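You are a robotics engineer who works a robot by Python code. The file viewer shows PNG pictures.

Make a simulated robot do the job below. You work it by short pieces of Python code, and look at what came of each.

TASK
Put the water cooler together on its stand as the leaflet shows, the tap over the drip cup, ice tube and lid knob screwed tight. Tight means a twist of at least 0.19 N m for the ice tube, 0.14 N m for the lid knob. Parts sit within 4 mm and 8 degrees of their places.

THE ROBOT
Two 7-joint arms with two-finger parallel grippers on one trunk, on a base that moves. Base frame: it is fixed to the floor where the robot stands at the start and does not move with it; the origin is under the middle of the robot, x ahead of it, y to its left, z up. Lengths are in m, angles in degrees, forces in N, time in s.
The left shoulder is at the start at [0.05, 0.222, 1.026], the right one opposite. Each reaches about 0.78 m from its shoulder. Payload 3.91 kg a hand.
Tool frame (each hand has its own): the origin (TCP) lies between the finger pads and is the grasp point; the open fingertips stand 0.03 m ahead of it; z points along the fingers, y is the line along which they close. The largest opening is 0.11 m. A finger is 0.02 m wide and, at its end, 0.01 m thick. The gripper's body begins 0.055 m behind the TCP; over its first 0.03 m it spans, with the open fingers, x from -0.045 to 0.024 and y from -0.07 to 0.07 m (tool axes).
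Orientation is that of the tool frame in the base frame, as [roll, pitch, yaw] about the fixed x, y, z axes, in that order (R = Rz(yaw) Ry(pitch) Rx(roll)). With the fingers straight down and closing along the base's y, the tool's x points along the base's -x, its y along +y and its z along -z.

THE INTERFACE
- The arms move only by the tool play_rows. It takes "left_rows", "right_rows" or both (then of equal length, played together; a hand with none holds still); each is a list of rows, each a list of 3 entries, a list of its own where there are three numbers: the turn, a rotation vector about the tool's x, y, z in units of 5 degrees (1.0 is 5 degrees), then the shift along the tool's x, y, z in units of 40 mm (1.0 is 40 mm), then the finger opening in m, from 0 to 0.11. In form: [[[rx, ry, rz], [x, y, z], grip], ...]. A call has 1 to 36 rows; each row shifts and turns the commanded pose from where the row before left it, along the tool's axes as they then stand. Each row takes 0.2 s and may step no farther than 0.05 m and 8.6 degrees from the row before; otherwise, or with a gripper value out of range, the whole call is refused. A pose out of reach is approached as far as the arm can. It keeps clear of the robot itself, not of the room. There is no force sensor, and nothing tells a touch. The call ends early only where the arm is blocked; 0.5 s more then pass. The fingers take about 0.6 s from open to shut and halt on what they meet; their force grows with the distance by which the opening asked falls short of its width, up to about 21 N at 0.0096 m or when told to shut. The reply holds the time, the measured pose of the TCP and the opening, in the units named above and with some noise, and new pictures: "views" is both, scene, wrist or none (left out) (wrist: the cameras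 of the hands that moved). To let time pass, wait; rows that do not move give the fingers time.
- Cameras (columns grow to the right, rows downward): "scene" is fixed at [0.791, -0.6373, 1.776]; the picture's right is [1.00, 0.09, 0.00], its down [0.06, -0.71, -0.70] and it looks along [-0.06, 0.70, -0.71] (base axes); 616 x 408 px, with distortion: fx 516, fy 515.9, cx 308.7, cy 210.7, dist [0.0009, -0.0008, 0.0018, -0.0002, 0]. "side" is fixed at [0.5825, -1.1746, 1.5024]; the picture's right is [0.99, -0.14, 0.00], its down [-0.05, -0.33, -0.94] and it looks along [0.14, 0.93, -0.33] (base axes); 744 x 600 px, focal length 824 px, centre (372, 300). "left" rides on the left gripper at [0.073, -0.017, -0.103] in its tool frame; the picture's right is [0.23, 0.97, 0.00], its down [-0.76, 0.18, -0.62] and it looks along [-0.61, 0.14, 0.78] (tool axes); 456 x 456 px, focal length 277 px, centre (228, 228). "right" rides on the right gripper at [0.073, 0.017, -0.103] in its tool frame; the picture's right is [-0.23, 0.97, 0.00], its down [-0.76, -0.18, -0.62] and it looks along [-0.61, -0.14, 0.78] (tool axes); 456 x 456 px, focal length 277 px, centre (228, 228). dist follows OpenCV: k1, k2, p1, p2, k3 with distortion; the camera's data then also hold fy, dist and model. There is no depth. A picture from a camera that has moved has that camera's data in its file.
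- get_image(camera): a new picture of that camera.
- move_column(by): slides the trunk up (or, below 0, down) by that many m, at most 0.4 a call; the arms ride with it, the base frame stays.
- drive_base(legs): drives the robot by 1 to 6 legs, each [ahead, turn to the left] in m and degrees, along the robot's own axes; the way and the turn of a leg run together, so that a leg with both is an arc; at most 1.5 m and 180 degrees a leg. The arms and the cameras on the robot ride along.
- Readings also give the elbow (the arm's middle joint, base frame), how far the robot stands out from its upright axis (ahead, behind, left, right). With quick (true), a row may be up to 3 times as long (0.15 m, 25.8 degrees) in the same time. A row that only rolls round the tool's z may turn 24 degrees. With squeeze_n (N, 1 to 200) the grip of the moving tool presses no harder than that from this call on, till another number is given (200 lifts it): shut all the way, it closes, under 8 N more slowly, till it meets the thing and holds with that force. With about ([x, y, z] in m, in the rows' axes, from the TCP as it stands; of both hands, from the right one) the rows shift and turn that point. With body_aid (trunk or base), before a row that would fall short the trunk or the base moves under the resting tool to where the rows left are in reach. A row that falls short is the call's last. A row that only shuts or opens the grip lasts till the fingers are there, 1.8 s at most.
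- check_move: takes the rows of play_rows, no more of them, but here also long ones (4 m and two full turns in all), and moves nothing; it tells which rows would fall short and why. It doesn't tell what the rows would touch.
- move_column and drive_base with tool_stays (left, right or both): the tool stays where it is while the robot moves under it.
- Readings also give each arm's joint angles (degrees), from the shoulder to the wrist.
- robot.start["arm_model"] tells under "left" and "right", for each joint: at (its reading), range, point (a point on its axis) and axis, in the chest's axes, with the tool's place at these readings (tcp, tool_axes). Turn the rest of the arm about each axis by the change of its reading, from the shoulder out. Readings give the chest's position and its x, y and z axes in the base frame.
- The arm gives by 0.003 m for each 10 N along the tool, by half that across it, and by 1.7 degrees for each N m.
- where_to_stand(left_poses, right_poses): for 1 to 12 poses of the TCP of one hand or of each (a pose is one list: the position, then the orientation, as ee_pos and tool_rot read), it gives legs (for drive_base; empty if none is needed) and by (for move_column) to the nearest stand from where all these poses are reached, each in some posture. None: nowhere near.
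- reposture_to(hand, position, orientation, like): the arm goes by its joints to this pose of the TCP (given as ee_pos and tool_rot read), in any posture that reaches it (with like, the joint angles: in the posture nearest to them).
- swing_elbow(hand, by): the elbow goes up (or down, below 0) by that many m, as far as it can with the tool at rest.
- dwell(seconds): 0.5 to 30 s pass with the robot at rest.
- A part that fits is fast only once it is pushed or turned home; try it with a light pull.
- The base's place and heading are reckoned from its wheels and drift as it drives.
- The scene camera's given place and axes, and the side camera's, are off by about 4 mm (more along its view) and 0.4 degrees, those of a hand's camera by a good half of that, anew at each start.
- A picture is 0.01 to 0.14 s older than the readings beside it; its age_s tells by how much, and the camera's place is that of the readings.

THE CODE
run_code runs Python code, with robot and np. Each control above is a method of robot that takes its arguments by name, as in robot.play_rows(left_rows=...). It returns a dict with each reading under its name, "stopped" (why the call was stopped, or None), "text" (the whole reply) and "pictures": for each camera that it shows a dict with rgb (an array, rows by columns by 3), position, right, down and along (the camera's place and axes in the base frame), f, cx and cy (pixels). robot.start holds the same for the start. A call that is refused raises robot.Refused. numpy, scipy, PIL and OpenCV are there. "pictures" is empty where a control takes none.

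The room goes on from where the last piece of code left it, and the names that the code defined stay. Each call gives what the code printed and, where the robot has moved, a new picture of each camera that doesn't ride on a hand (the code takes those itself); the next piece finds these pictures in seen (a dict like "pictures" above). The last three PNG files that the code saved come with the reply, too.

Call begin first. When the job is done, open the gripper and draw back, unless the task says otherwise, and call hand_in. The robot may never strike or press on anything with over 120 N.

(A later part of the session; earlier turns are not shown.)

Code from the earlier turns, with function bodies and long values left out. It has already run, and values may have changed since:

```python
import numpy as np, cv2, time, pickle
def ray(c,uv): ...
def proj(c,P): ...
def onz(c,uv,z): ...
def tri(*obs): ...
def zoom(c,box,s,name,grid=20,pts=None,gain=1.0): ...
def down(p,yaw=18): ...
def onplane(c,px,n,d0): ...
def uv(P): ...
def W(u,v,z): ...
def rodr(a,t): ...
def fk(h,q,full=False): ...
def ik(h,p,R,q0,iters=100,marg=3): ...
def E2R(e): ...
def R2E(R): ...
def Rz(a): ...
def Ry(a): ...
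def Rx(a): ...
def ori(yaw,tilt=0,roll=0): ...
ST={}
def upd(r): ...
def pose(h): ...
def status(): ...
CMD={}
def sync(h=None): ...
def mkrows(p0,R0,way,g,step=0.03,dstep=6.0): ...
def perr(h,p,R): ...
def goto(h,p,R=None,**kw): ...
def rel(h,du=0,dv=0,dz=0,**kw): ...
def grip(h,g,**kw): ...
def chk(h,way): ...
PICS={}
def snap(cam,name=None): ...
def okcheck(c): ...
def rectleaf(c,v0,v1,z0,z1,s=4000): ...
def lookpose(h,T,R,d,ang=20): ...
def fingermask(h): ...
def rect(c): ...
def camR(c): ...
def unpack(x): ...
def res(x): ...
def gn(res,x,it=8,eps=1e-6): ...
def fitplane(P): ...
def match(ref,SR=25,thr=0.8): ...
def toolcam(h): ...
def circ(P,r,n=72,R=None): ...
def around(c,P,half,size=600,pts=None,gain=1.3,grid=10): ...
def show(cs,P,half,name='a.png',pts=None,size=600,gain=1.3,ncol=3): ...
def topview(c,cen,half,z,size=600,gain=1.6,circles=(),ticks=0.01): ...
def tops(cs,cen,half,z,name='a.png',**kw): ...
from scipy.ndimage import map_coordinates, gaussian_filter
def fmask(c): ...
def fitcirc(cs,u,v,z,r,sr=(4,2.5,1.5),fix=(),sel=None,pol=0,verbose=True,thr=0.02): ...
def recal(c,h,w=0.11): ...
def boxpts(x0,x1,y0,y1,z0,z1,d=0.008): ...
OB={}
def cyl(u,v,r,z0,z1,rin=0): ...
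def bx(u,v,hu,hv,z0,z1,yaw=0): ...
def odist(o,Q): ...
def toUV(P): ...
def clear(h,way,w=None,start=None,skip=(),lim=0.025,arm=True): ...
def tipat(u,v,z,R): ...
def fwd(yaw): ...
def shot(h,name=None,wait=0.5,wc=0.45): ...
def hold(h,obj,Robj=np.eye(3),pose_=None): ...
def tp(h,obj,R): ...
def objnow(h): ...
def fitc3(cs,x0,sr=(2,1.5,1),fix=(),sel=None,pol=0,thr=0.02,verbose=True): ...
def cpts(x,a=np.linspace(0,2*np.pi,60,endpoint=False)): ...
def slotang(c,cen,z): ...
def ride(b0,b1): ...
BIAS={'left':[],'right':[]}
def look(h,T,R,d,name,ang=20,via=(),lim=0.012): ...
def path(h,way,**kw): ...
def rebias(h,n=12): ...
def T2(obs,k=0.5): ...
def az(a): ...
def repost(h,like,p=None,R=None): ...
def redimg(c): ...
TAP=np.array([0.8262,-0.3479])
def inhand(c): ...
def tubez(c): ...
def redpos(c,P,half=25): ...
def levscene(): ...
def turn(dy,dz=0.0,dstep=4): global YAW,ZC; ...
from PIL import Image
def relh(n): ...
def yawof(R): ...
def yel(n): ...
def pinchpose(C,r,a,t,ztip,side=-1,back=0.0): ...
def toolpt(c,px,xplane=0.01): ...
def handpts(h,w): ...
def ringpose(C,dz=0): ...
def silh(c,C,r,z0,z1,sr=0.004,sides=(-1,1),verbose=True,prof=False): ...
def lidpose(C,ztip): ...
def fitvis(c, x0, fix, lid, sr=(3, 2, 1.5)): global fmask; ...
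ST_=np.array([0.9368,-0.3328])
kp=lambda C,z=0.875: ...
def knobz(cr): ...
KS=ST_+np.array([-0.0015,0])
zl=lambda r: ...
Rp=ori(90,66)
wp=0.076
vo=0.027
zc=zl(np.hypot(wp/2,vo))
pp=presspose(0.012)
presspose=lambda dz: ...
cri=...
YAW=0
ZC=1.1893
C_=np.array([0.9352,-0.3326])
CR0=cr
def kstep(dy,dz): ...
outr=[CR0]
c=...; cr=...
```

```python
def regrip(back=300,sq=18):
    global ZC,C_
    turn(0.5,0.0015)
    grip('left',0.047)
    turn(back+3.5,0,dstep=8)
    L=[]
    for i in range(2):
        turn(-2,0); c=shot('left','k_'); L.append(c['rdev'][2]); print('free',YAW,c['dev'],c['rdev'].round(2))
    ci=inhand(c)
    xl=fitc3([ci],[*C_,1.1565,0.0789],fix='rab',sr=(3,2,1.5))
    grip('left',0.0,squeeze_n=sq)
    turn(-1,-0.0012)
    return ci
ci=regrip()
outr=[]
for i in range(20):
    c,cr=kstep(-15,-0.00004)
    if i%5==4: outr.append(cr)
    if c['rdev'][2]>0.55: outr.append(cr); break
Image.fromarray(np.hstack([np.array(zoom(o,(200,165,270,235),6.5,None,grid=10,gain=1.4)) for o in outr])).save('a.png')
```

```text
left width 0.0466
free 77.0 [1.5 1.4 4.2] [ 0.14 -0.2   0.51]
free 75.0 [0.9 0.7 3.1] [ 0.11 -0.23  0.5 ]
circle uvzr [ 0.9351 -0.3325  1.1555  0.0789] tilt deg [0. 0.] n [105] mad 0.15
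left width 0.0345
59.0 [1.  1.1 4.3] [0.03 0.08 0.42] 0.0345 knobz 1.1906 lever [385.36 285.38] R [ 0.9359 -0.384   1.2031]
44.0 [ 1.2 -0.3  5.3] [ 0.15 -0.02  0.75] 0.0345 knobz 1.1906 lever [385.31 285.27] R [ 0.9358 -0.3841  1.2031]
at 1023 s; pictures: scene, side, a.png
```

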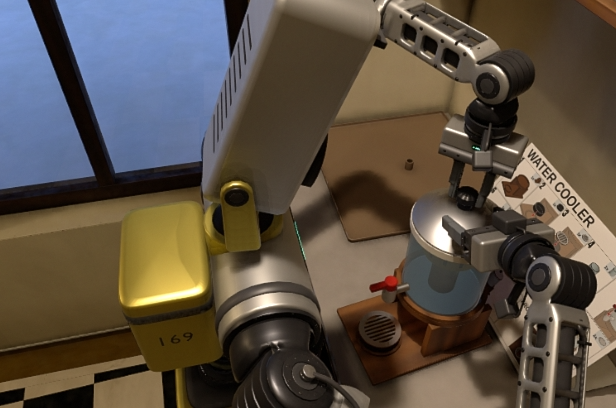

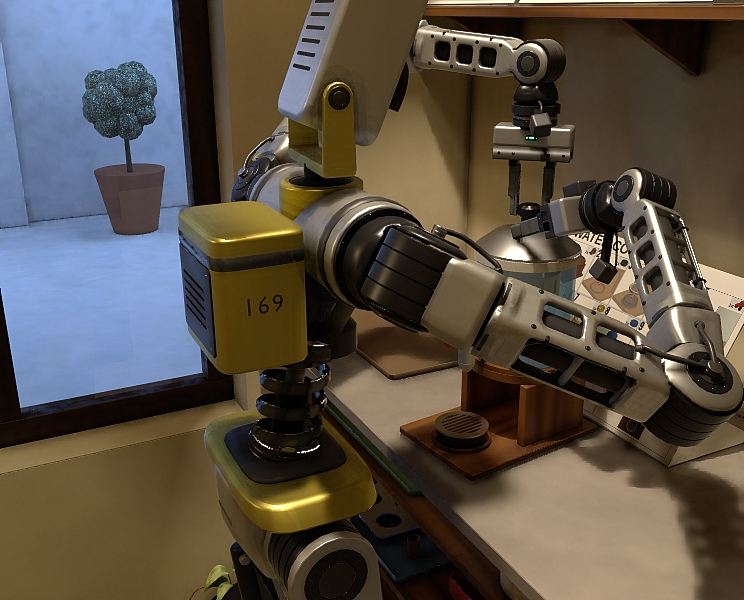

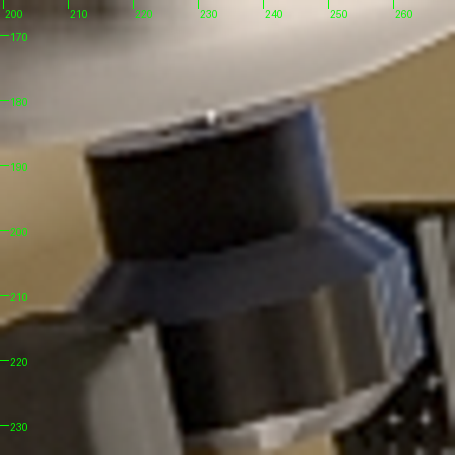

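```python
outr=[]
for i in range(18):
    c,cr=kstep(-15,-0.00003)
    if i%5==4: outr.append(cr)
    if c['rdev'][2]>0.92: outr.append(cr); break
outr.append(cr)
Image.fromarray(np.hstack([np.array(zoom(o,(200,165,270,235),6.5,None,grid=10,gain=1.4)) for o in outr[-4:]])).save('a.png')
```

```text
29.0 [1.1 0.2 4.8] [-0.    0.05  0.39] 0.0345 knobz 1.1906 lever [385.46 285.26] R [ 0.9359 -0.3843  1.203 ]
14.0 [0.7 1.  4.8] [ 0.01 -0.05  0.58] 0.0345 knobz 1.1905 lever [385.29 285.03] R [ 0.9356 -0.3836  1.2018]
-1.0 [1.2 0.9 4.6] [0.06 0.07 0.57] 0.0345 knobz 1.1904 lever [385.7  285.15] R [ 0.9354 -0.3835  1.2026]
-16.0 [1.5 1.5 4.5] [0.15 0.04 0.61] 0.0345 knobz 1.1904 lever [385.41 284.89] R [ 0.9357 -0.3847  1.2042]
-31.0 [1.6 0.1 5.1] [ 0.05 -0.16  0.59] 0.0345 knobz 1.1904 lever [385.72 285.12] R [ 0.9358 -0.3847  1.2041]
-46.0 [1.1 0.6 4.6] [ 0.06 -0.14  0.71] 0.0345 knobz 1.1903 lever [385.75 285.23] R [ 0.9357 -0.3848  1.2041]
-61.0 [1.1 1.  4.3] [-0.   -0.28  0.6 ] 0.0345 knobz 1.1903 lever [385.5  284.94] R [ 0.9357 -0.3848  1.2041]
-76.0 [1.1 1.  4.8] [ 0.02 -0.08  0.38] 0.0345 knobz 1.1902 lever [385.54 285.04] R [ 0.9359 -0.3849  1.2041]
-91.0 [0.9 0.9 4.2] [-0.07 -0.1   0.71] 0.0345 knobz 1.1902 lever [385.53 285.16] R [ 0.9358 -0.385   1.2041]
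-106.0 [1.1 0.9 4.6] [-0.07 -0.11  0.65] 0.0345 knobz 1.1902 lever [385.3  284.94] R [ 0.936  -0.3849  1.2041]
-121.0 [0.8 0.8 4.6] [ 0.   -0.2   0.59] 0.0345 knobz 1.1902 lever [385.55 285.04] R [ 0.9361 -0.3849  1.2041]
-136.0 [1.2 0.9 5.1] [ 0.08 -0.12  0.45] 0.0345 knobz 1.1901 lever [385.42 285.06] R [ 0.9358 -0.3848  1.2041]
-151.0 [1.5 0.7 4.5] [-0.04 -0.01  0.62] 0.0345 knobz 1.1901 lever [385.52 285.09] R [ 0.9358 -0.3848  1.2041]
-166.0 [1.4 0.6 4.4] [-0.19 -0.18  0.45] 0.0345 knobz 1.19 lever [385.45 285.11] R [ 0.9358 -0.385   1.2041]
-181.0 [1.7 1.1 4.8] [-0.06 -0.12  0.67] 0.0345 knobz 1.19 lever [385.41 285.1 ] R [ 0.9358 -0.3848  1.2041]
-196.0 [1.2 1.1 4.5] [-0.11  0.03  0.58] 0.0345 knobz 1.1899 lever [385.48 285.08] R [ 0.9358 -0.3847  1.2041]
-211.0 [0.9 0.9 4.7] [-0.2   0.13  0.43] 0.0345 knobz 1.1899 lever [385.42 285.01] R [ 0.9359 -0.3851  1.2041]
-226.0 [1.6 0.9 3.8] [-0.13  0.07  0.48] 0.0345 knobz 1.1899 lever [385.29 284.89] R [ 0.9359 -0.3849  1.2041]
at 1052 s; pictures: scene, side, a.png
```

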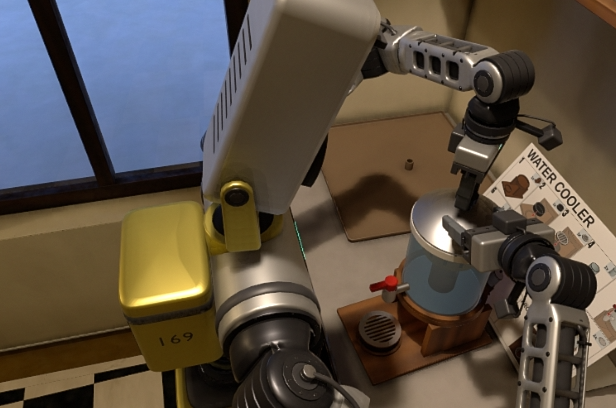

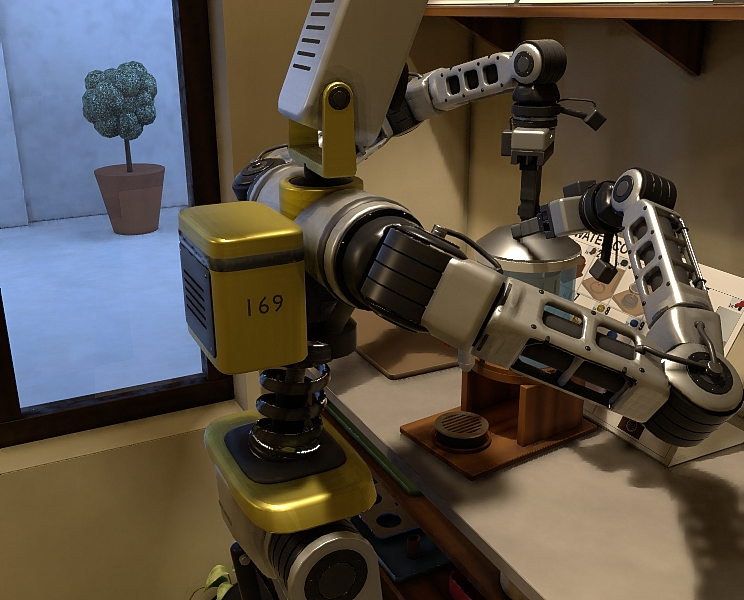

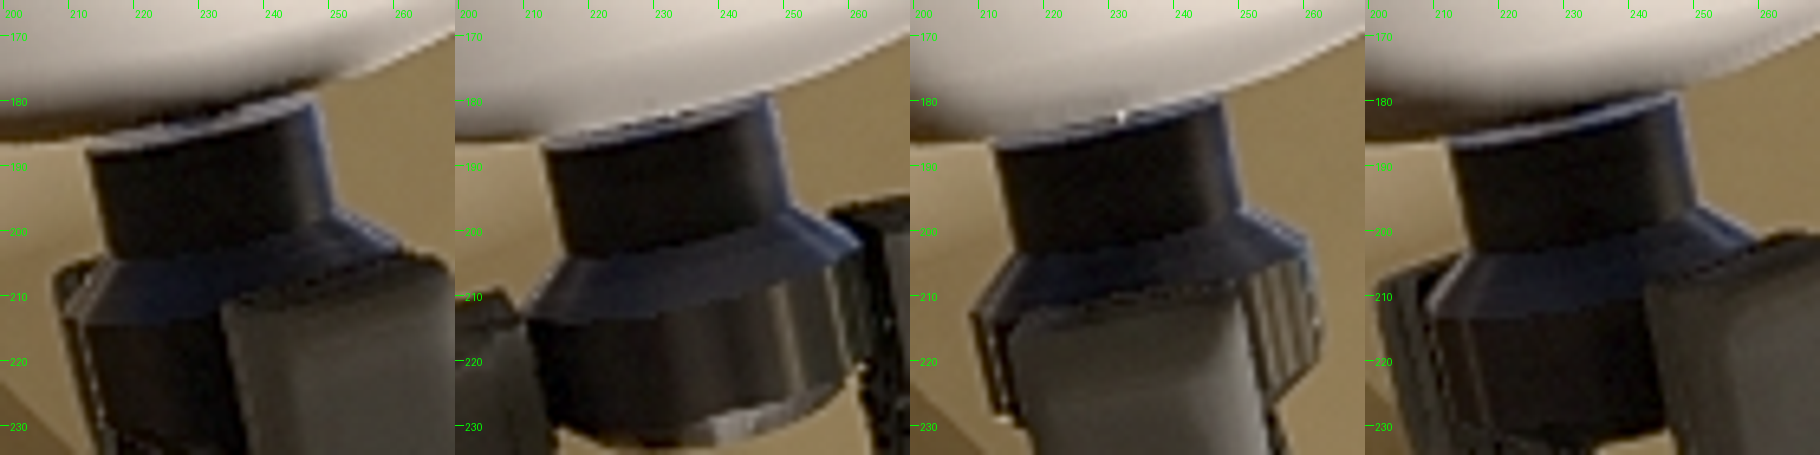

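```python
ci=regrip()
outr=[]; L=[]
for i in range(25):
    c,cr=kstep(-12,-0.00003); L.append(c['rdev'][2])
    if i%6==5: outr.append(cr)
    if i==0: base=L[0]
    if i>0 and L[-1]>np.mean(L[:min(len(L)-1,6)])+0.36: break
outr.append(cr)
Image.fromarray(np.hstack([np.array(zoom(o,(200,165,270,235),6.5,None,grid=10,gain=1.4)) for o in outr[-4:]])).save('a.png')
```

```text
left width 0.0467
free 76.0 [2.6 0.7 3.3] [ 0.23 -0.12  0.94]
free 74.0 [1.4 1.1 3.3] [ 0.24 -0.14  0.92]
circle uvzr [ 0.9357 -0.3331  1.1561  0.0789] tilt deg [0. 0.] n [97] mad 0.46
left width 0.0346
61.0 [1.7 1.9 4.7] [ 0.02 -0.17  1.03] 0.0346 knobz 1.1897 lever [385.64 285.02] R [ 0.9359 -0.3848  1.2041]
49.0 [1.5 1.7 4. ] [-0.   -0.21  0.89] 0.0346 knobz 1.1896 lever [385.58 284.98] R [ 0.9361 -0.3848  1.2041]
37.0 [1.9 1.5 4.7] [ 0.   -0.26  1.02] 0.0346 knobz 1.1895 lever [385.52 284.92] R [ 0.9361 -0.3848  1.2041]
25.0 [2.1 1.9 4.3] [ 0.04 -0.13  0.73] 0.0346 knobz 1.1897 lever [385.51 284.88] R [ 0.9359 -0.3848  1.2041]
13.0 [1.8 1.3 3.6] [-0.01 -0.12  1.03] 0.0346 knobz 1.1896 lever [385.53 284.8 ] R [ 0.9359 -0.3849  1.2041]
1.0 [1.6 1.4 4.7] [-0.13 -0.22  0.88] 0.0346 knobz 1.1895 lever [385.58 284.89] R [ 0.9358 -0.3848  1.2023]
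-11.0 [1.7 1.7 3.5] [-0.08 -0.13  1.  ] 0.0346 knobz 1.1896 lever [385.38 284.74] R [ 0.9356 -0.3848  1.2024]
-23.0 [1.4 1.1 4.3] [-0.14 -0.09  0.55] 0.0346 knobz 1.1896 lever [385.52 284.85] R [ 0.9354 -0.3847  1.2024]
-35.0 [1.6 1.2 4. ] [-0.14 -0.04  0.72] 0.0346 knobz 1.1896 lever [385.58 284.83] R [ 0.9355 -0.3847  1.2024]
-47.0 [1.4 1.4 3.8] [-0.19  0.04  0.75] 0.0346 knobz 1.1896 lever [385.51 284.88] R [ 0.9354 -0.3847  1.2024]
-59.0 [1.8 1.3 4. ] [-0.15 -0.05  1.04] 0.0346 knobz 1.1896 lever [385.47 284.78] R [ 0.9357 -0.3849  1.2023]
-71.0 [1.4 1.3 3.8] [-0.13  0.04  0.89] 0.0346 knobz 1.1895 lever [385.42 284.77] R [ 0.9356 -0.3848  1.2024]
-83.0 [1.3 1.3 3.7] [-0.04  0.07  0.88] 0.0346 knobz 1.1892 lever [385.59 284.75] R [ 0.9358 -0.3846  1.2024]
-95.0 [1.7 1.4 3.7] [-0.1   0.11  0.64] 0.0346 knobz 1.1892 lever [385.42 284.6 ] R [ 0.9359 -0.3846  1.2024]
-107.0 [1.4 1.4 4.2] [0.01 0.07 0.6 ] 0.0346 knobz 1.1892 lever [385.62 284.82] R [ 0.9356 -0.3848  1.2024]
-119.0 [0.8 1.2 4.7] [0.08 0.16 0.85] 0.0346 knobz 1.1891 lever [385.55 284.72] R [ 0.9358 -0.3845  1.2024]
-131.0 [0.2 1.6 3.2] [0.15 0.17 0.82] 0.0346 knobz 1.1891 lever [385.47 284.69] R [ 0.9355 -0.3847  1.2024]
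-143.0 [1.3 1.8 3.3] [0.19 0.09 0.91] 0.0346 knobz 1.1891 lever [385.67 284.83] R [ 0.9357 -0.3848  1.2024]
-155.0 [1.2 1.2 3.7] [0.15 0.03 0.97] 0.0346 knobz 1.1891 lever [385.54 284.81] R [ 0.9356 -0.3848  1.2024]
-167.0 [0.6 1.5 3.8] [0.19 0.04 0.85] 0.0346 knobz 1.1891 lever [385.52 284.78] R [ 0.9356 -0.3845  1.2024]
-179.0 [1.2 1.4 3.7] [0.2  0.05 0.8 ] 0.0346 knobz 1.189 lever [385.49 284.71] R [ 0.9358 -0.3846  1.2024]
-191.0 [1.  1.5 3.6] [0.16 0.15 0.82] 0.0346 knobz 1.1891 lever [385.49 284.8 ] R [ 0.9357 -0.3844  1.2025]
-203.0 [1.3 1.  4. ] [0.23 0.11 0.6 ] 0.0346 knobz 1.1891 lever [385.51 284.7 ] R [ 0.9356 -0.3847  1.2024]
-215.0 [1.6 2.  3.9] [0.17 0.08 0.71] 0.0346 knobz 1.1891 lever [385.49 284.69] R [ 0.9355 -0.3847  1.2024]
-227.0 [2.  1.9 2.2] [0.09 0.1  0.96] 0.0346 knobz 1.1876 lever [385.57 284.58] R [ 0.936  -0.3848  1.2023]
at 1109 s; pictures: scene, side, a.png
```

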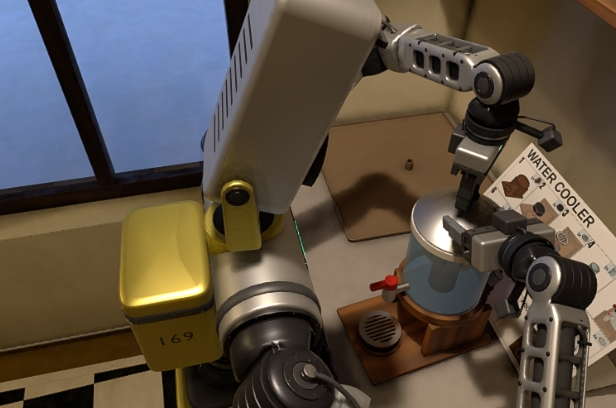

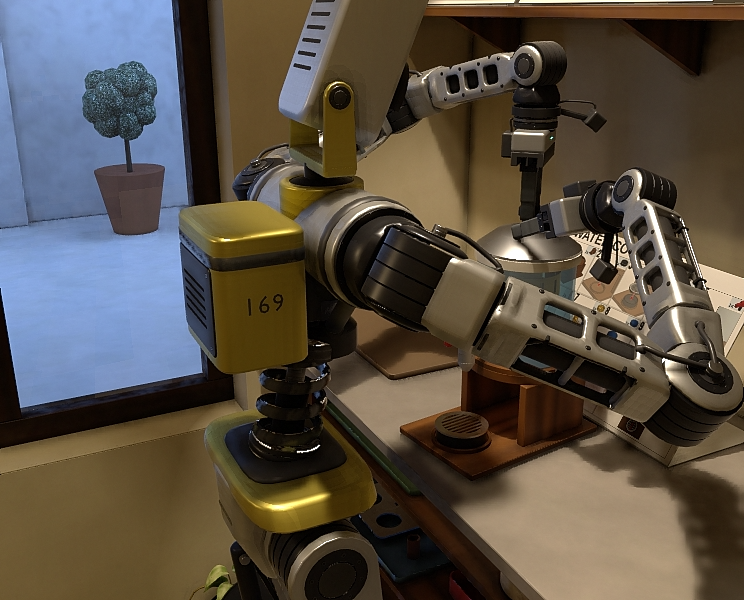

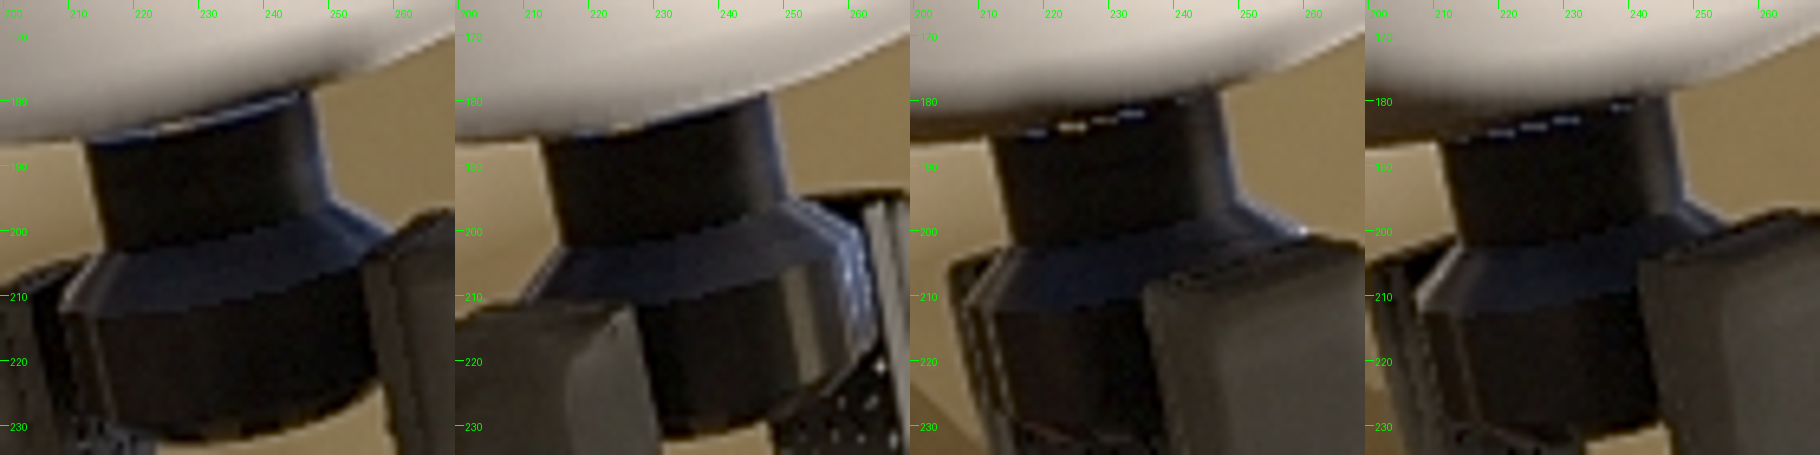

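```python
KP=[PICS['k_']]
print(ST['left_joint angles'])
for i in range(4):
    c,cr=kstep(-2,0); KP.append(c)
ims=[np.array(zoom(o,(175,150,285,250),5.5,None,grid=10,gain=2.4)) for o in [PICS['n16']]+KP]
Image.fromarray(np.vstack([np.hstack(ims[:3]),np.hstack(ims[3:])])).save('a.png')
```

```text
[112.3, 23.2, -83.0, 94.3, 112.1, -103.7, -150.6]
-229.0 [2.1 1.8 2.8] [0.28 0.01 1.02] 0.0346 knobz 1.1893 lever [385.49 284.46] R [ 0.9361 -0.3849  1.2024]
-231.0 [1.6 1.9 2.5] [0.13 0.03 0.97] 0.0346 knobz 1.1891 lever [385.56 284.53] R [ 0.9361 -0.3849  1.2023]
-233.0 [1.1 1.3 2.7] [ 0.26 -0.01  1.15] 0.0346 knobz 1.1891 lever [385.52 284.49] R [ 0.9361 -0.3849  1.2023]
-235.0 [2.4 1.8 2.7] [0.22 0.01 0.82] 0.0346 knobz 1.1891 lever [385.5  284.45] R [ 0.9361 -0.3849  1.2023]
at 1113 s; pictures: scene, side, a.png
```

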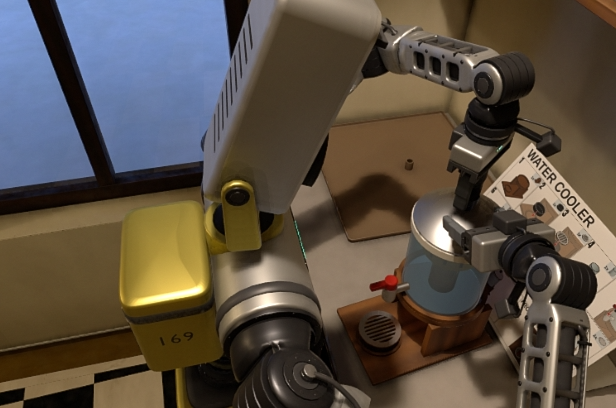

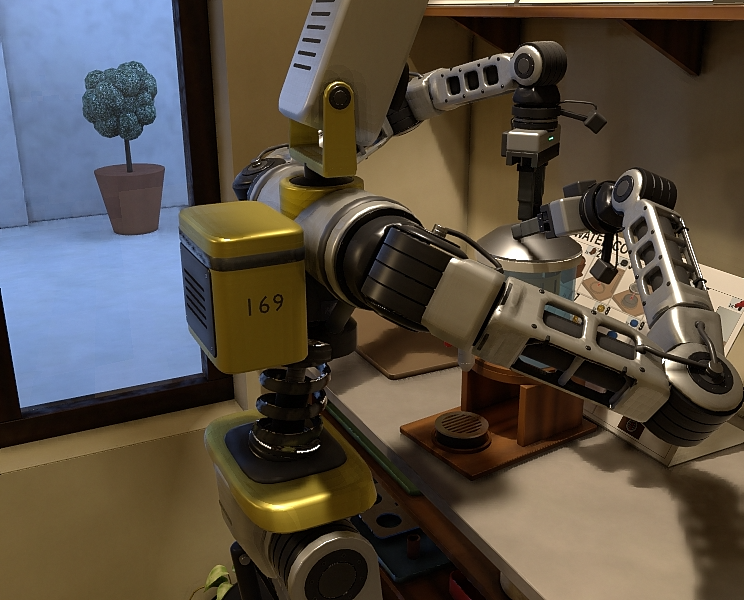

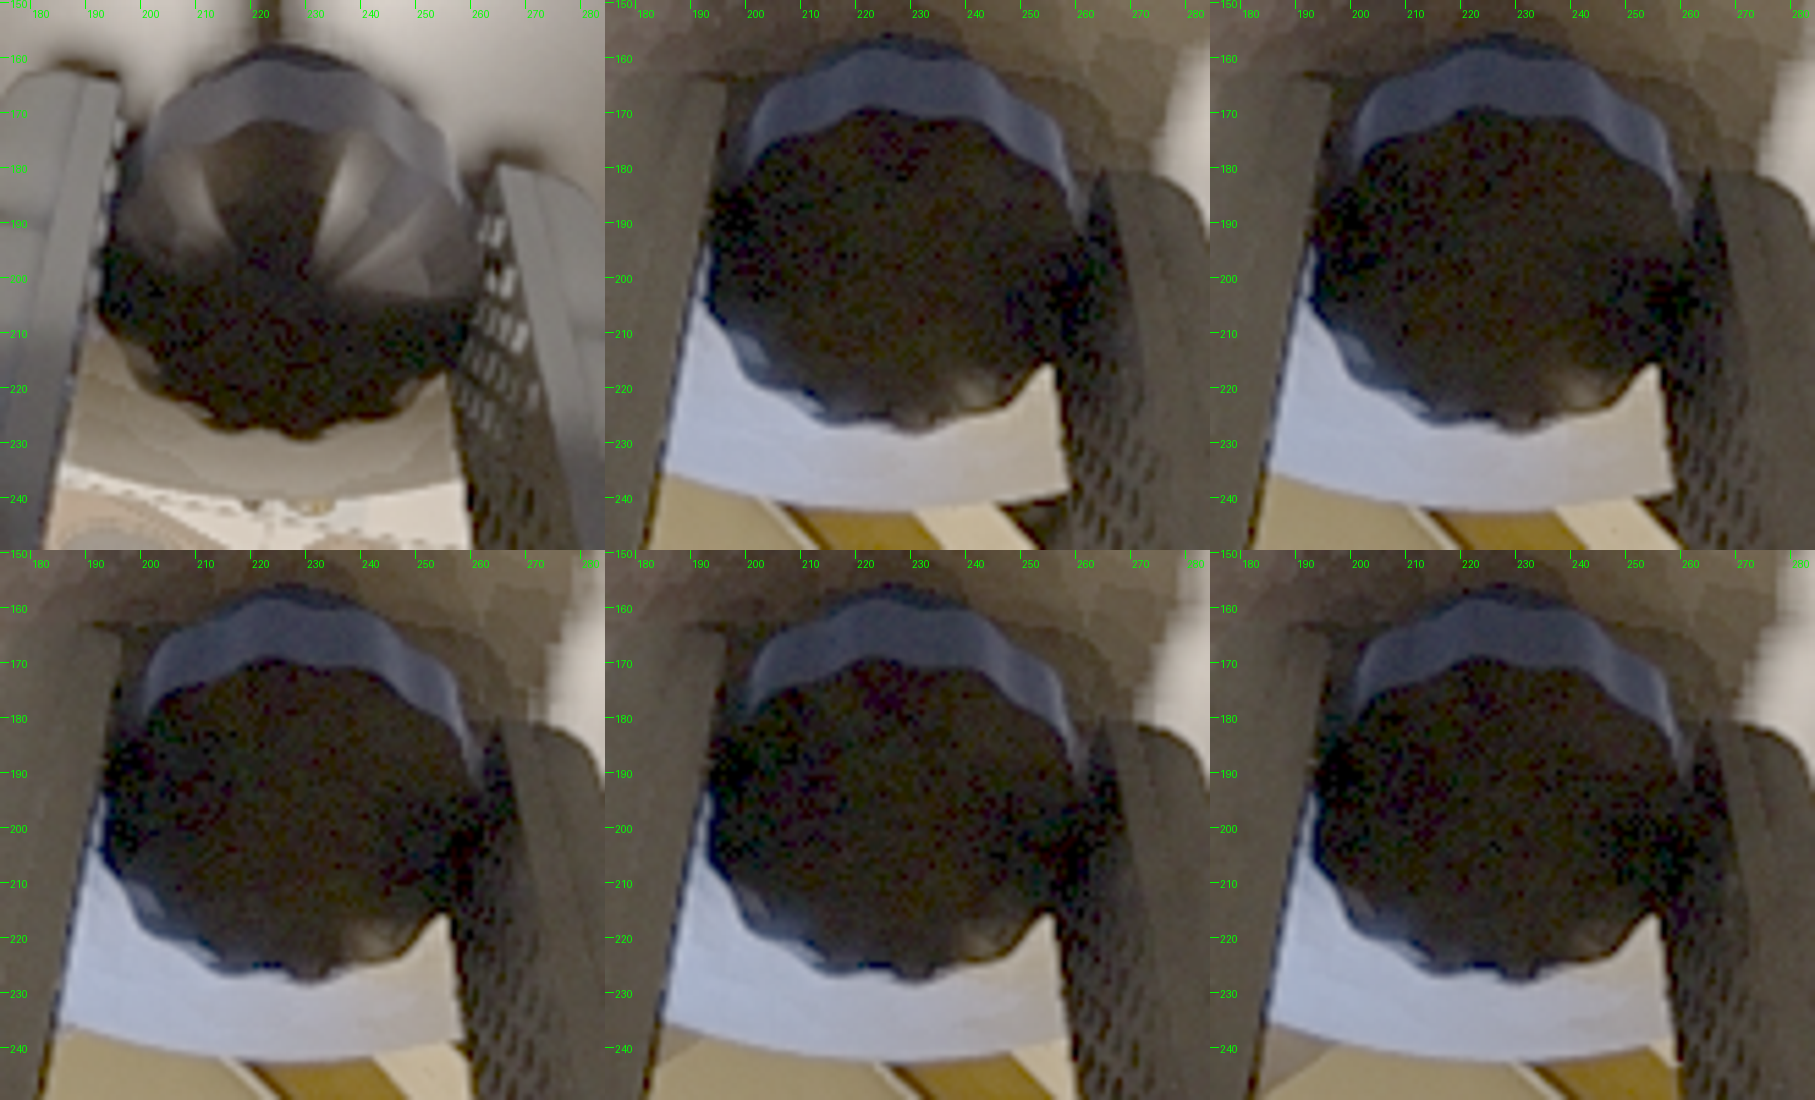

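```python
def knobj(cr):
    g=gaussian_filter(np.log(cr['rgb'].astype(float)+15).mean(2),0.5); cu=uv(cr['position']); d=KS-cu[:2]; d/=np.linalg.norm(d); n=np.array([-d[1],d[0]])
    zs=np.arange(1.197,1.2045,0.00005); pr=0
    for t in np.arange(-0.008,0.0041,0.001):
        q=KS+t*n-d*np.sqrt(0.0115**2-t*t); px=proj(cr,np.array([W(*q,z_) for z_ in zs])); pr=pr+map_coordinates(g,[px[:,1],px[:,0]],order=3)
    return round(zs[np.gradient(gaussian_filter(pr,6)).argmax()],5)
print(knobj(CR0),[knobj(o) for o in outr],knobj(cr))
KL=[]
def kstep(dy,dz):
    turn(dy,dz)
    c=shot('left','k_'); cr=dict(CR0); cr['rgb']=snap('right')['rgb']; KL.append((YAW,c,cr))
    print(round(YAW,1),c['dev'],c['rdev'].round(2),c['w'],'knobj',knobj(cr),'lever',levscene()); return c,cr
ci=regrip(back=300,sq=200)
outr=[]; L=[]
for i in range(24):
    c,cr=kstep(-12,-0.00003); L.append(c['rdev'][2])
    if i%6==5: outr.append(cr)
    if i>0 and L[-1]>np.mean(L[:min(len(L)-1,6)])+0.36: break
outr.append(cr)
Image.fromarray(np.hstack([np.array(zoom(o,(200,165,270,235),6.5,None,grid=10,gain=1.4)) for o in outr[-4:]])).save('a.png')
```

```text
1.2021 [np.float64(1.20035), np.float64(1.20015), np.float64(1.19995), np.float64(1.1999), np.float64(1.1999)] 1.1999
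left width 0.047
free 67.0 [0.5 1.7 4.8] [ 0.18 -0.16  1.28]
free 65.0 [1.8 2.1 4.1] [ 0.18 -0.07  1.24]
circle uvzr [ 0.9361 -0.3322  1.1538  0.0789] tilt deg [0. 0.] n [108] mad 0.14
left width 0.0345
52.0 [2.3 1.  5.5] [ 0.18 -0.19  1.34] 0.0345 knobj 1.1997 lever [385.36 284.33]
40.0 [2.3 1.1 5.3] [ 0.24 -0.22  1.31] 0.0345 knobj 1.1997 lever [385.31 284.33]
28.0 [1.7 1.  4.7] [ 0.2  -0.27  1.23] 0.0345 knobj 1.1997 lever [385.21 284.18]
16.0 [1.9 0.7 4.9] [ 0.05 -0.08  1.24] 0.0345 knobj 1.1996 lever [385.34 284.39]
4.0 [1.5 1.  5.5] [-0.02 -0.29  1.26] 0.0345 knobj 1.1996 lever [385.26 284.39]
-8.0 [1.5 1.3 5.1] [ 0.06 -0.23  1.27] 0.0345 knobj 1.1996 lever [385.3  284.48]
-20.0 [0.1 2.2 5.4] [-0.02 -0.2   1.37] 0.0345 knobj 1.19955 lever [385.13 284.38]
-32.0 [0.4 2.5 4.9] [-0.05 -0.22  1.23] 0.0345 knobj 1.1995 lever [385.08 284.28]
-44.0 [0.1 2.2 5.2] [-0.08 -0.09  0.99] 0.0345 knobj 1.1995 lever [385.21 284.31]
-56.0 [0.2 2.1 5.1] [-0.08 -0.06  1.23] 0.0345 knobj 1.19945 lever [385.2  284.27]
-68.0 [0.5 2.8 4.8] [-0.06 -0.03  1.28] 0.0345 knobj 1.19935 lever [385.05 284.21]
-80.0 [0.8 2.5 5.3] [-0.02  0.01  1.3 ] 0.0345 knobj 1.19935 lever [385.23 284.45]
-92.0 [2.3 2.6 5.4] [-0.01  0.14  1.06] 0.0345 knobj 1.1993 lever [385.06 284.27]
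-104.0 [2.2 2.3 5.2] [ 0.02 -0.1   1.27] 0.0345 knobj 1.19925 lever [385.09 284.27]
-116.0 [2.4 1.7 5. ] [ 0.07 -0.09  1.23] 0.0345 knobj 1.1992 lever [385.15 284.41]
-128.0 [2.4 2.6 5.2] [ 0.08 -0.03  1.37] 0.0345 knobj 1.1992 lever [385.13 284.38]
-140.0 [2.7 2.5 5.4] [ 0.2  -0.11  1.24] 0.0345 knobj 1.1992 lever [384.77 284.26]
-152.0 [2.4 1.9 5.2] [ 0.21 -0.07  1.22] 0.0345 knobj 1.19915 lever [384.87 284.31]
-164.0 [2.8 1.9 4.7] [ 0.15 -0.16  1.4 ] 0.0345 knobj 1.19915 lever [384.74 284.22]
-176.0 [3.1 1.6 5.2] [ 0.18 -0.22  1.67] 0.0345 knobj 1.19915 lever [384.79 284.45]
at 1163 s; pictures: scene, side, a.png
```

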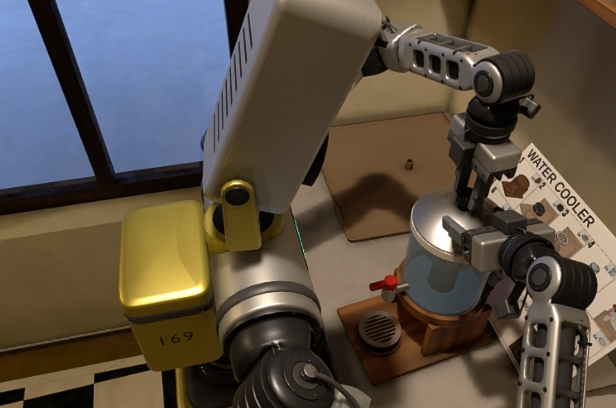

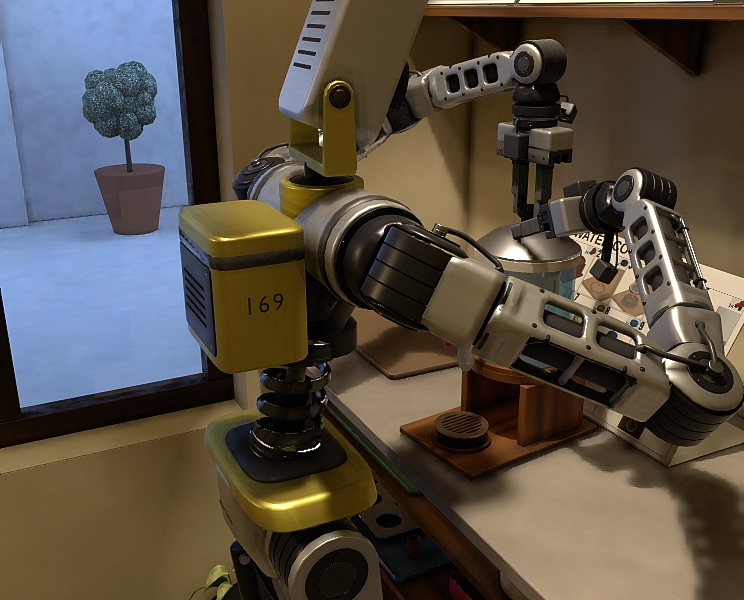

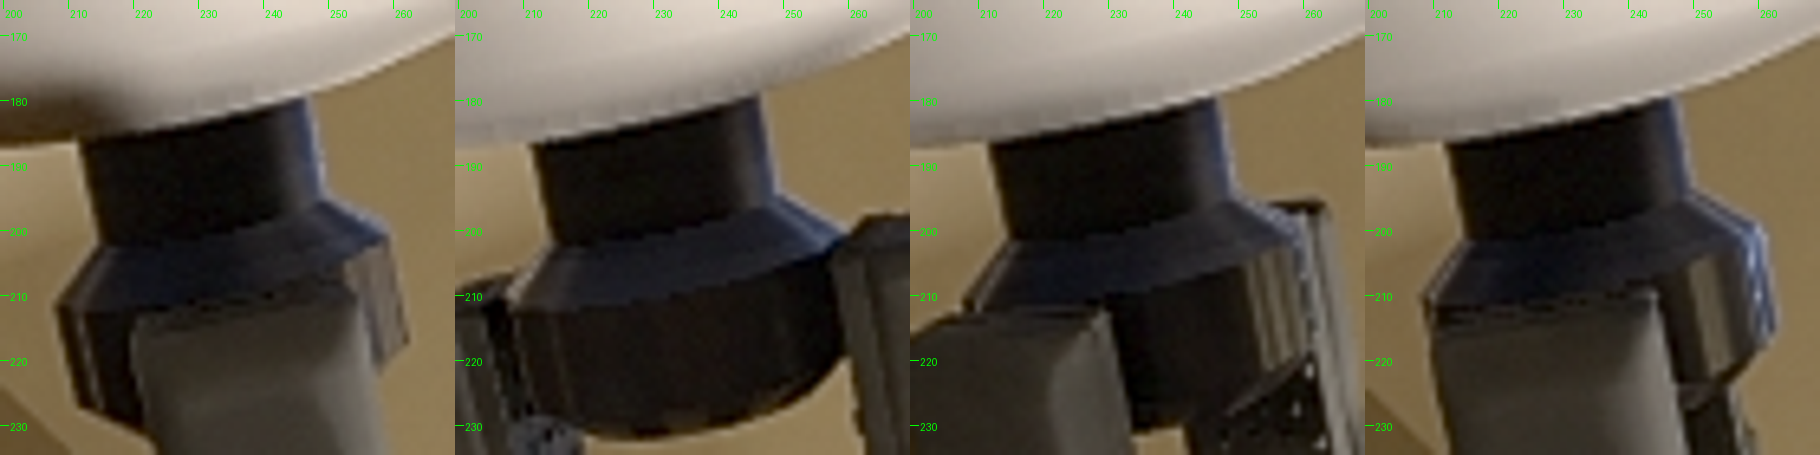

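```python
L=[]
for i in range(6):
    c,cr=kstep(-2,0); L.append(c['rdev'][2])
    if len(L)>=2 and np.mean(L[-2:])>1.26+0.52: break
ims=[np.array(zoom(o[1],(175,150,285,250),5.5,None,grid=10,gain=2.4)) for o in [KL[-len(L)-3],KL[-len(L)-1],KL[-1]]]
Image.fromarray(np.hstack(ims)).save('a.png')
```

```text
-178.0 [2.6 1.3 4.9] [ 0.09 -0.36  1.57] 0.0345 knobj 1.1991 lever [384.71 284.31]
-180.0 [2.7 1.6 5.5] [ 0.12 -0.16  1.55] 0.0345 knobj 1.19915 lever [384.52 284.19]
-182.0 [3.3 1.6 5.5] [ 0.18 -0.13  1.35] 0.0345 knobj 1.1991 lever [384.6  284.27]
-184.0 [2.7 2.  5.2] [ 0.06 -0.17  1.58] 0.0345 knobj 1.19905 lever [384.66 284.22]
-186.0 [2.6 1.8 5.9] [ 0.25 -0.11  1.81] 0.0344 knobj 1.19905 lever [384.65 284.24]
-188.0 [1.1 1.5 3.9] [ 0.25 -0.28  1.82] 0.0346 knobj 1.19905 lever [384.52 283.93]
at 1169 s; pictures: scene, side, a.png
```

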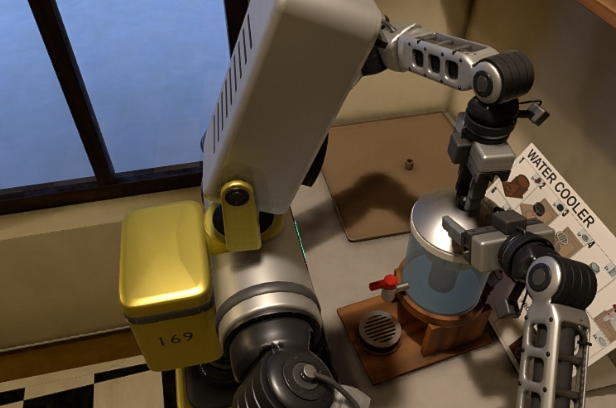

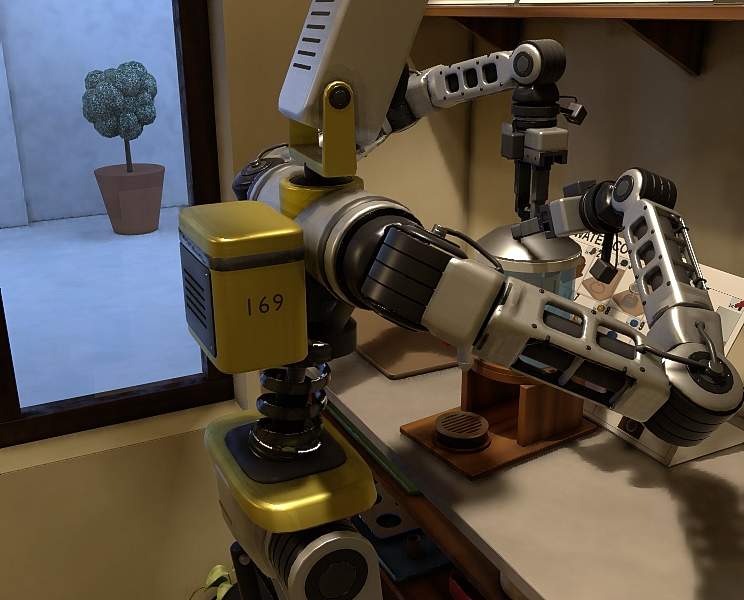

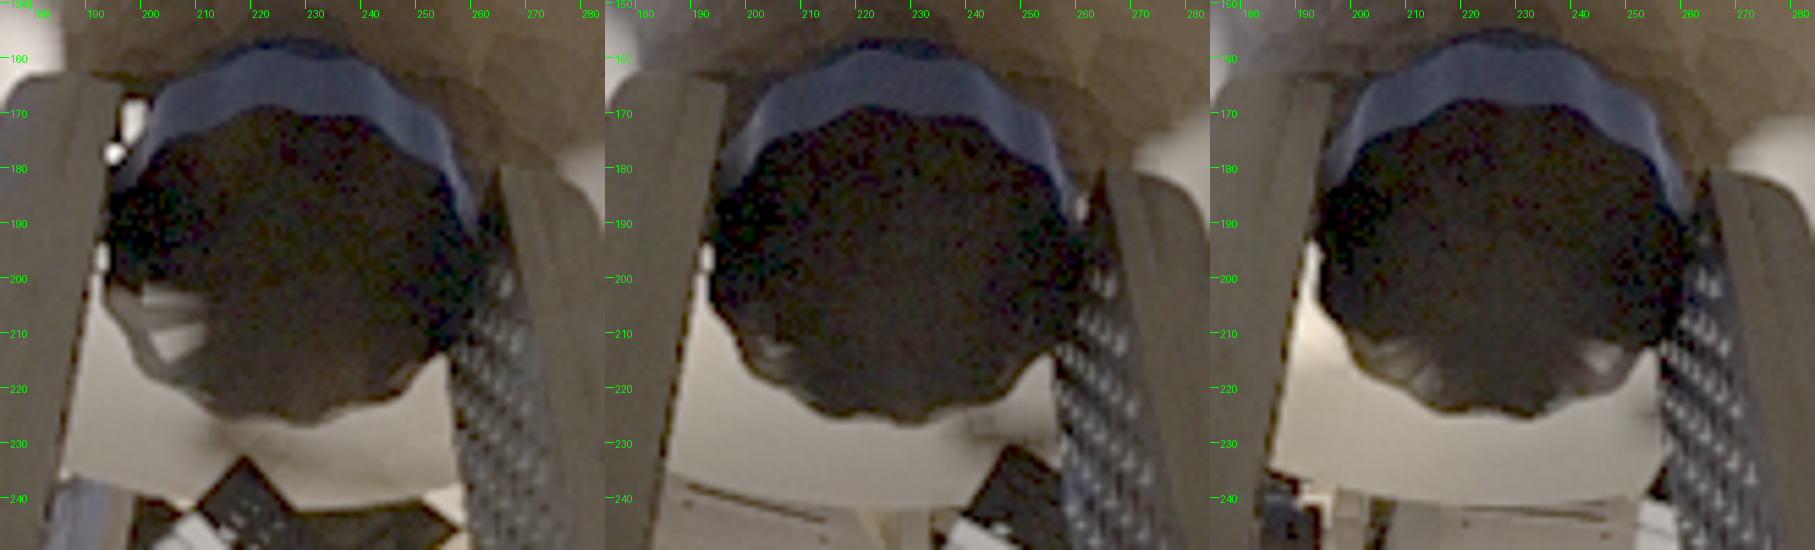

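```python
turn(-1,0.001)
c=shot('left','k_'); print('loaded',c['dev'],c['rdev'].round(2))
grip('left',0.047)
L=[]
for i in range(5):
    turn(-1,0); c=shot('left','k_'); L.append(c['rdev'][2]); print('free',YAW,c['dev'],c['rdev'].round(2))
print(np.mean(L))
cr=dict(CR0); cr['rgb']=snap('right')['rgb']; print(knobj(cr))
BIAS['left']=BIAS['left'][-10:]; rebias('left',10)
rel('left',0,0,0.045)
rel('right',0,-0.002,0.008)
p=CMD['right'][0]
path('right',[(p+W(0.01,-0.06,0.008),Rp)])
print(levscene())
cr=look('right',W(*ST_,1.185),ori(92,66),0.26,'r50',ang=22)
show([cr],W(*ST_,1.18),0.095,size=1100,gain=1.2)
```

```text
loaded [0.8 1.5 3.4] [0.14 0.02 1.4 ]
left width 0.0468
free -190.0 [2.1 1.2 5. ] [-0.21 -0.02  1.08]
free -191.0 [1.5 0.7 5.1] [-0.26 -0.09  1.05]
free -192.0 [1.5 1.4 4.7] [-0.13 -0.05  1.06]
free -193.0 [1.8 0.8 5.2] [-0.16 -0.08  1.04]
free -194.0 [1.9 0.6 4.6] [-0.1  -0.13  0.96]
1.0368604850595022
1.19915
rebias left 10 [ 1.25  0.92  4.62 -0.15 -0.08  0.93] sd [0.28 0.68 0.43 0.07 0.04 0.04]
left at [ 0.9368 -0.3318  1.2805] err mm [0.2 0.3 0.2] deg [ 0.1 -0.1  0.2] w 0.0468 q [ 121   22  -87   88  119 -104 -122]
right at [ 0.9345 -0.3836  1.2074] err mm [ 0.4  1.6 -1.6] deg [ 0.2 -0.   0.1] w 0.0764 q [ 62  36 -46 113 104 -61 -24]
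right at [ 0.9464 -0.4448  1.2161] err mm [ 2.3  0.4 -0.9] deg [ 0.  -0.1  0. ] w 0.0764 q [ 59  42 -39 111 112 -67 -32]
[384.85 283.92]
clear mm: {}
right at [ 0.9605 -0.4695  1.2188] err mm [ 2.  -1.3 -0.1] deg [ 0.2 -0.1  0.1] w 0.0764 q [ 60  44 -38 106 118 -72 -39]
at 1179 s; pictures: scene, side, a.png
```

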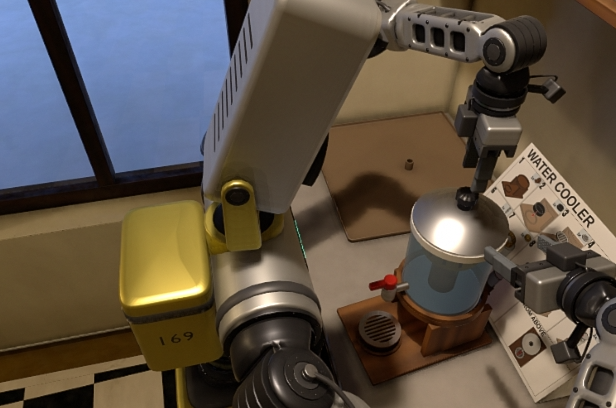

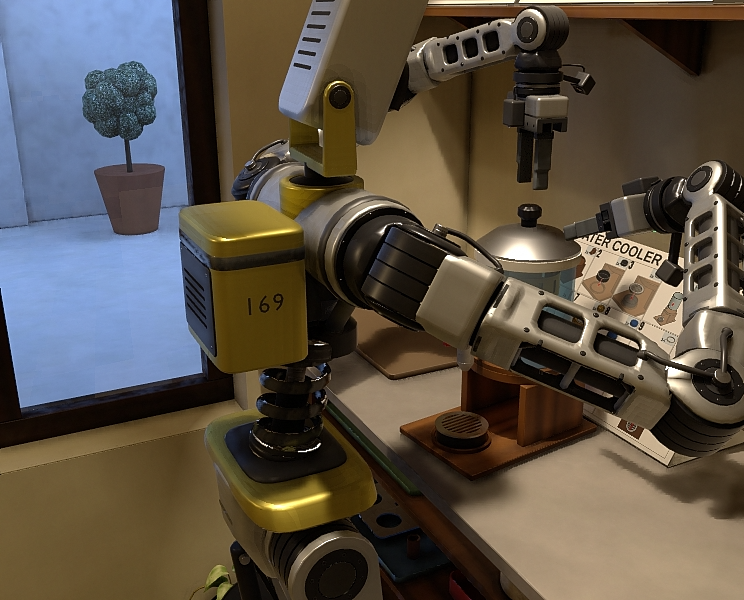

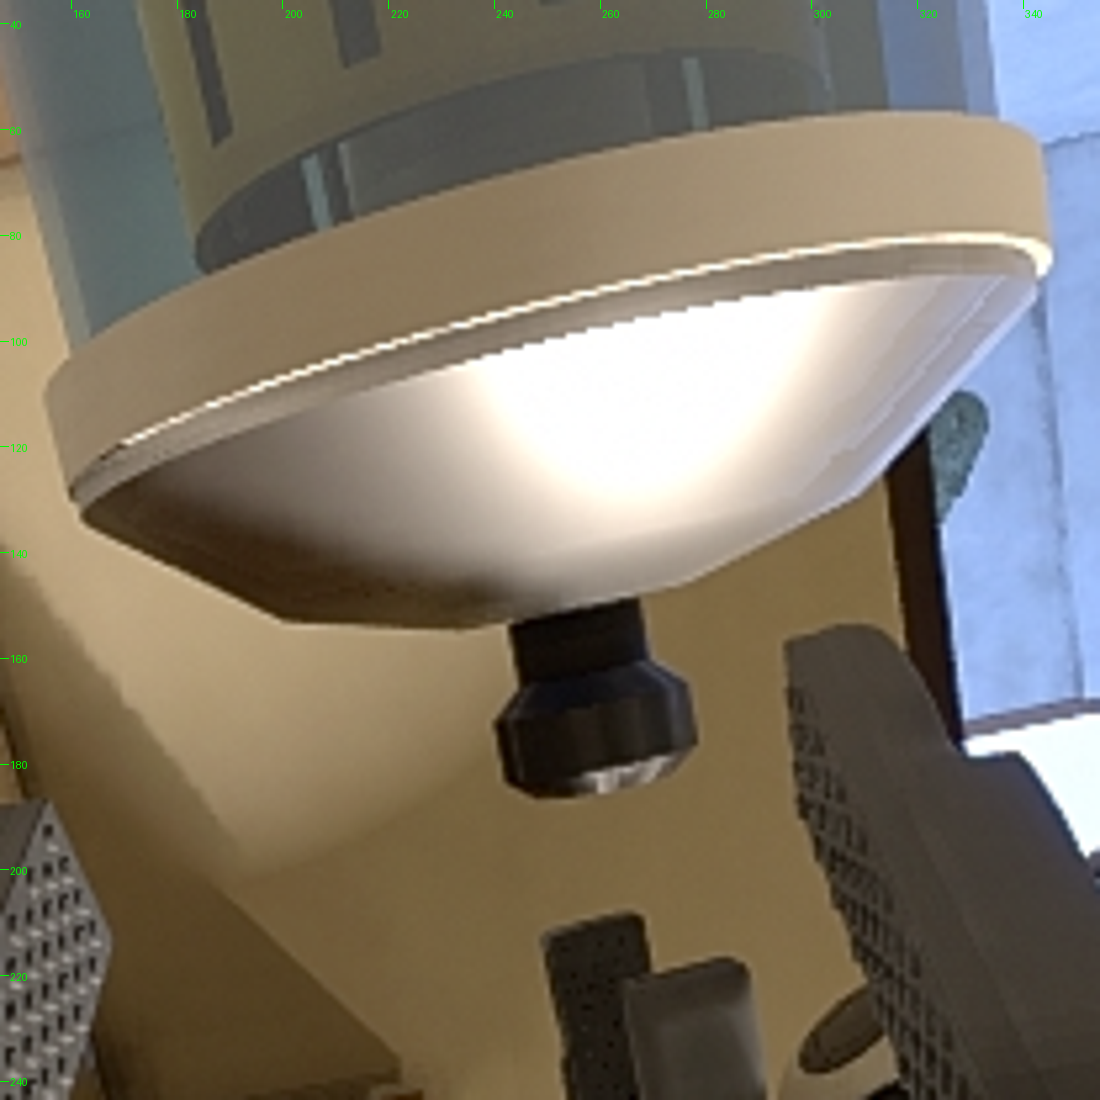

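```python
OB['knob']=cyl(*ST_,0.018,1.18,1.22,0)
grip('left',0.10)
way=[(W(0.93,-0.33,1.28),ori(-100,0)),(W(0.90,-0.33,1.27),ori(-40,0))]
clear('left',way); path('left',way,dstep=8); c1=shot('left','z1')
way=[(W(0.88,-0.36,1.265),ori(0,0))]
clear('left',way); path('left',way); c2=shot('left','z2')
way=[(W(0.885,-0.37,1.265),ori(40,0))]
clear('left',way); path('left',way); c3=shot('left','z3')
for c in (c1,c2,c3): print(c['dev'],c['rdev'].round(2)); fitc3([c],[*ST_,1.158,0.0789],fix='rab',sr=(3,2,1.5))
tops([c1,c2,c3],(0.83,-0.347),0.06,1.042,circles=[(TAP[0],TAP[1],0.012)])
ims=[np.array(Image.fromarray(c['rgb'][:290]).resize((638,406),Image.LANCZOS)) for c in (c1,c2,c3)]
Image.fromarray(np.hstack(ims)).save('b.png')
```

```text
left width 0.1006
clear mm: {'knob-fing': 25}
left at [ 0.8996 -0.3297  1.2722] err mm [-0.4  0.3  2.2] deg [0.2 0.  0.4] w 0.1006 q [ 144   21 -114   98  139  -86   25]
clear mm: {}
left at [ 0.8802 -0.359   1.2654] err mm [0.2 1.  0.4] deg [0.3 0.2 0.4] w 0.1006 q [ 144   17 -111   99  141  -84   69]
clear mm: {}
left at [ 0.8845 -0.3696  1.2668] err mm [-0.5  0.4  1.8] deg [ 0.2 -0.   0.2] w 0.1006 q [ 145   14 -113   96  142  -83  108]
[0.3 0.  1.5] [0.27 0.08 0.34]
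circle uvzr [ 0.9372 -0.3304  1.1582  0.0789] tilt deg [0. 0.] n [136] mad 0.15
[0.3 1.3 0.6] [0.22 0.24 0.26]
circle uvzr [ 0.9375 -0.3304  1.1576  0.0789] tilt deg [0. 0.] n [127] mad 0.16
[-0.2  0.2  1.5] [0.25 0.02 0.19]
circle uvzr [ 0.9348 -0.333   1.161   0.0789] tilt deg [0. 0.] n [134] mad 0.29
at 1191 s; pictures: scene, side, a.png, b.png
```

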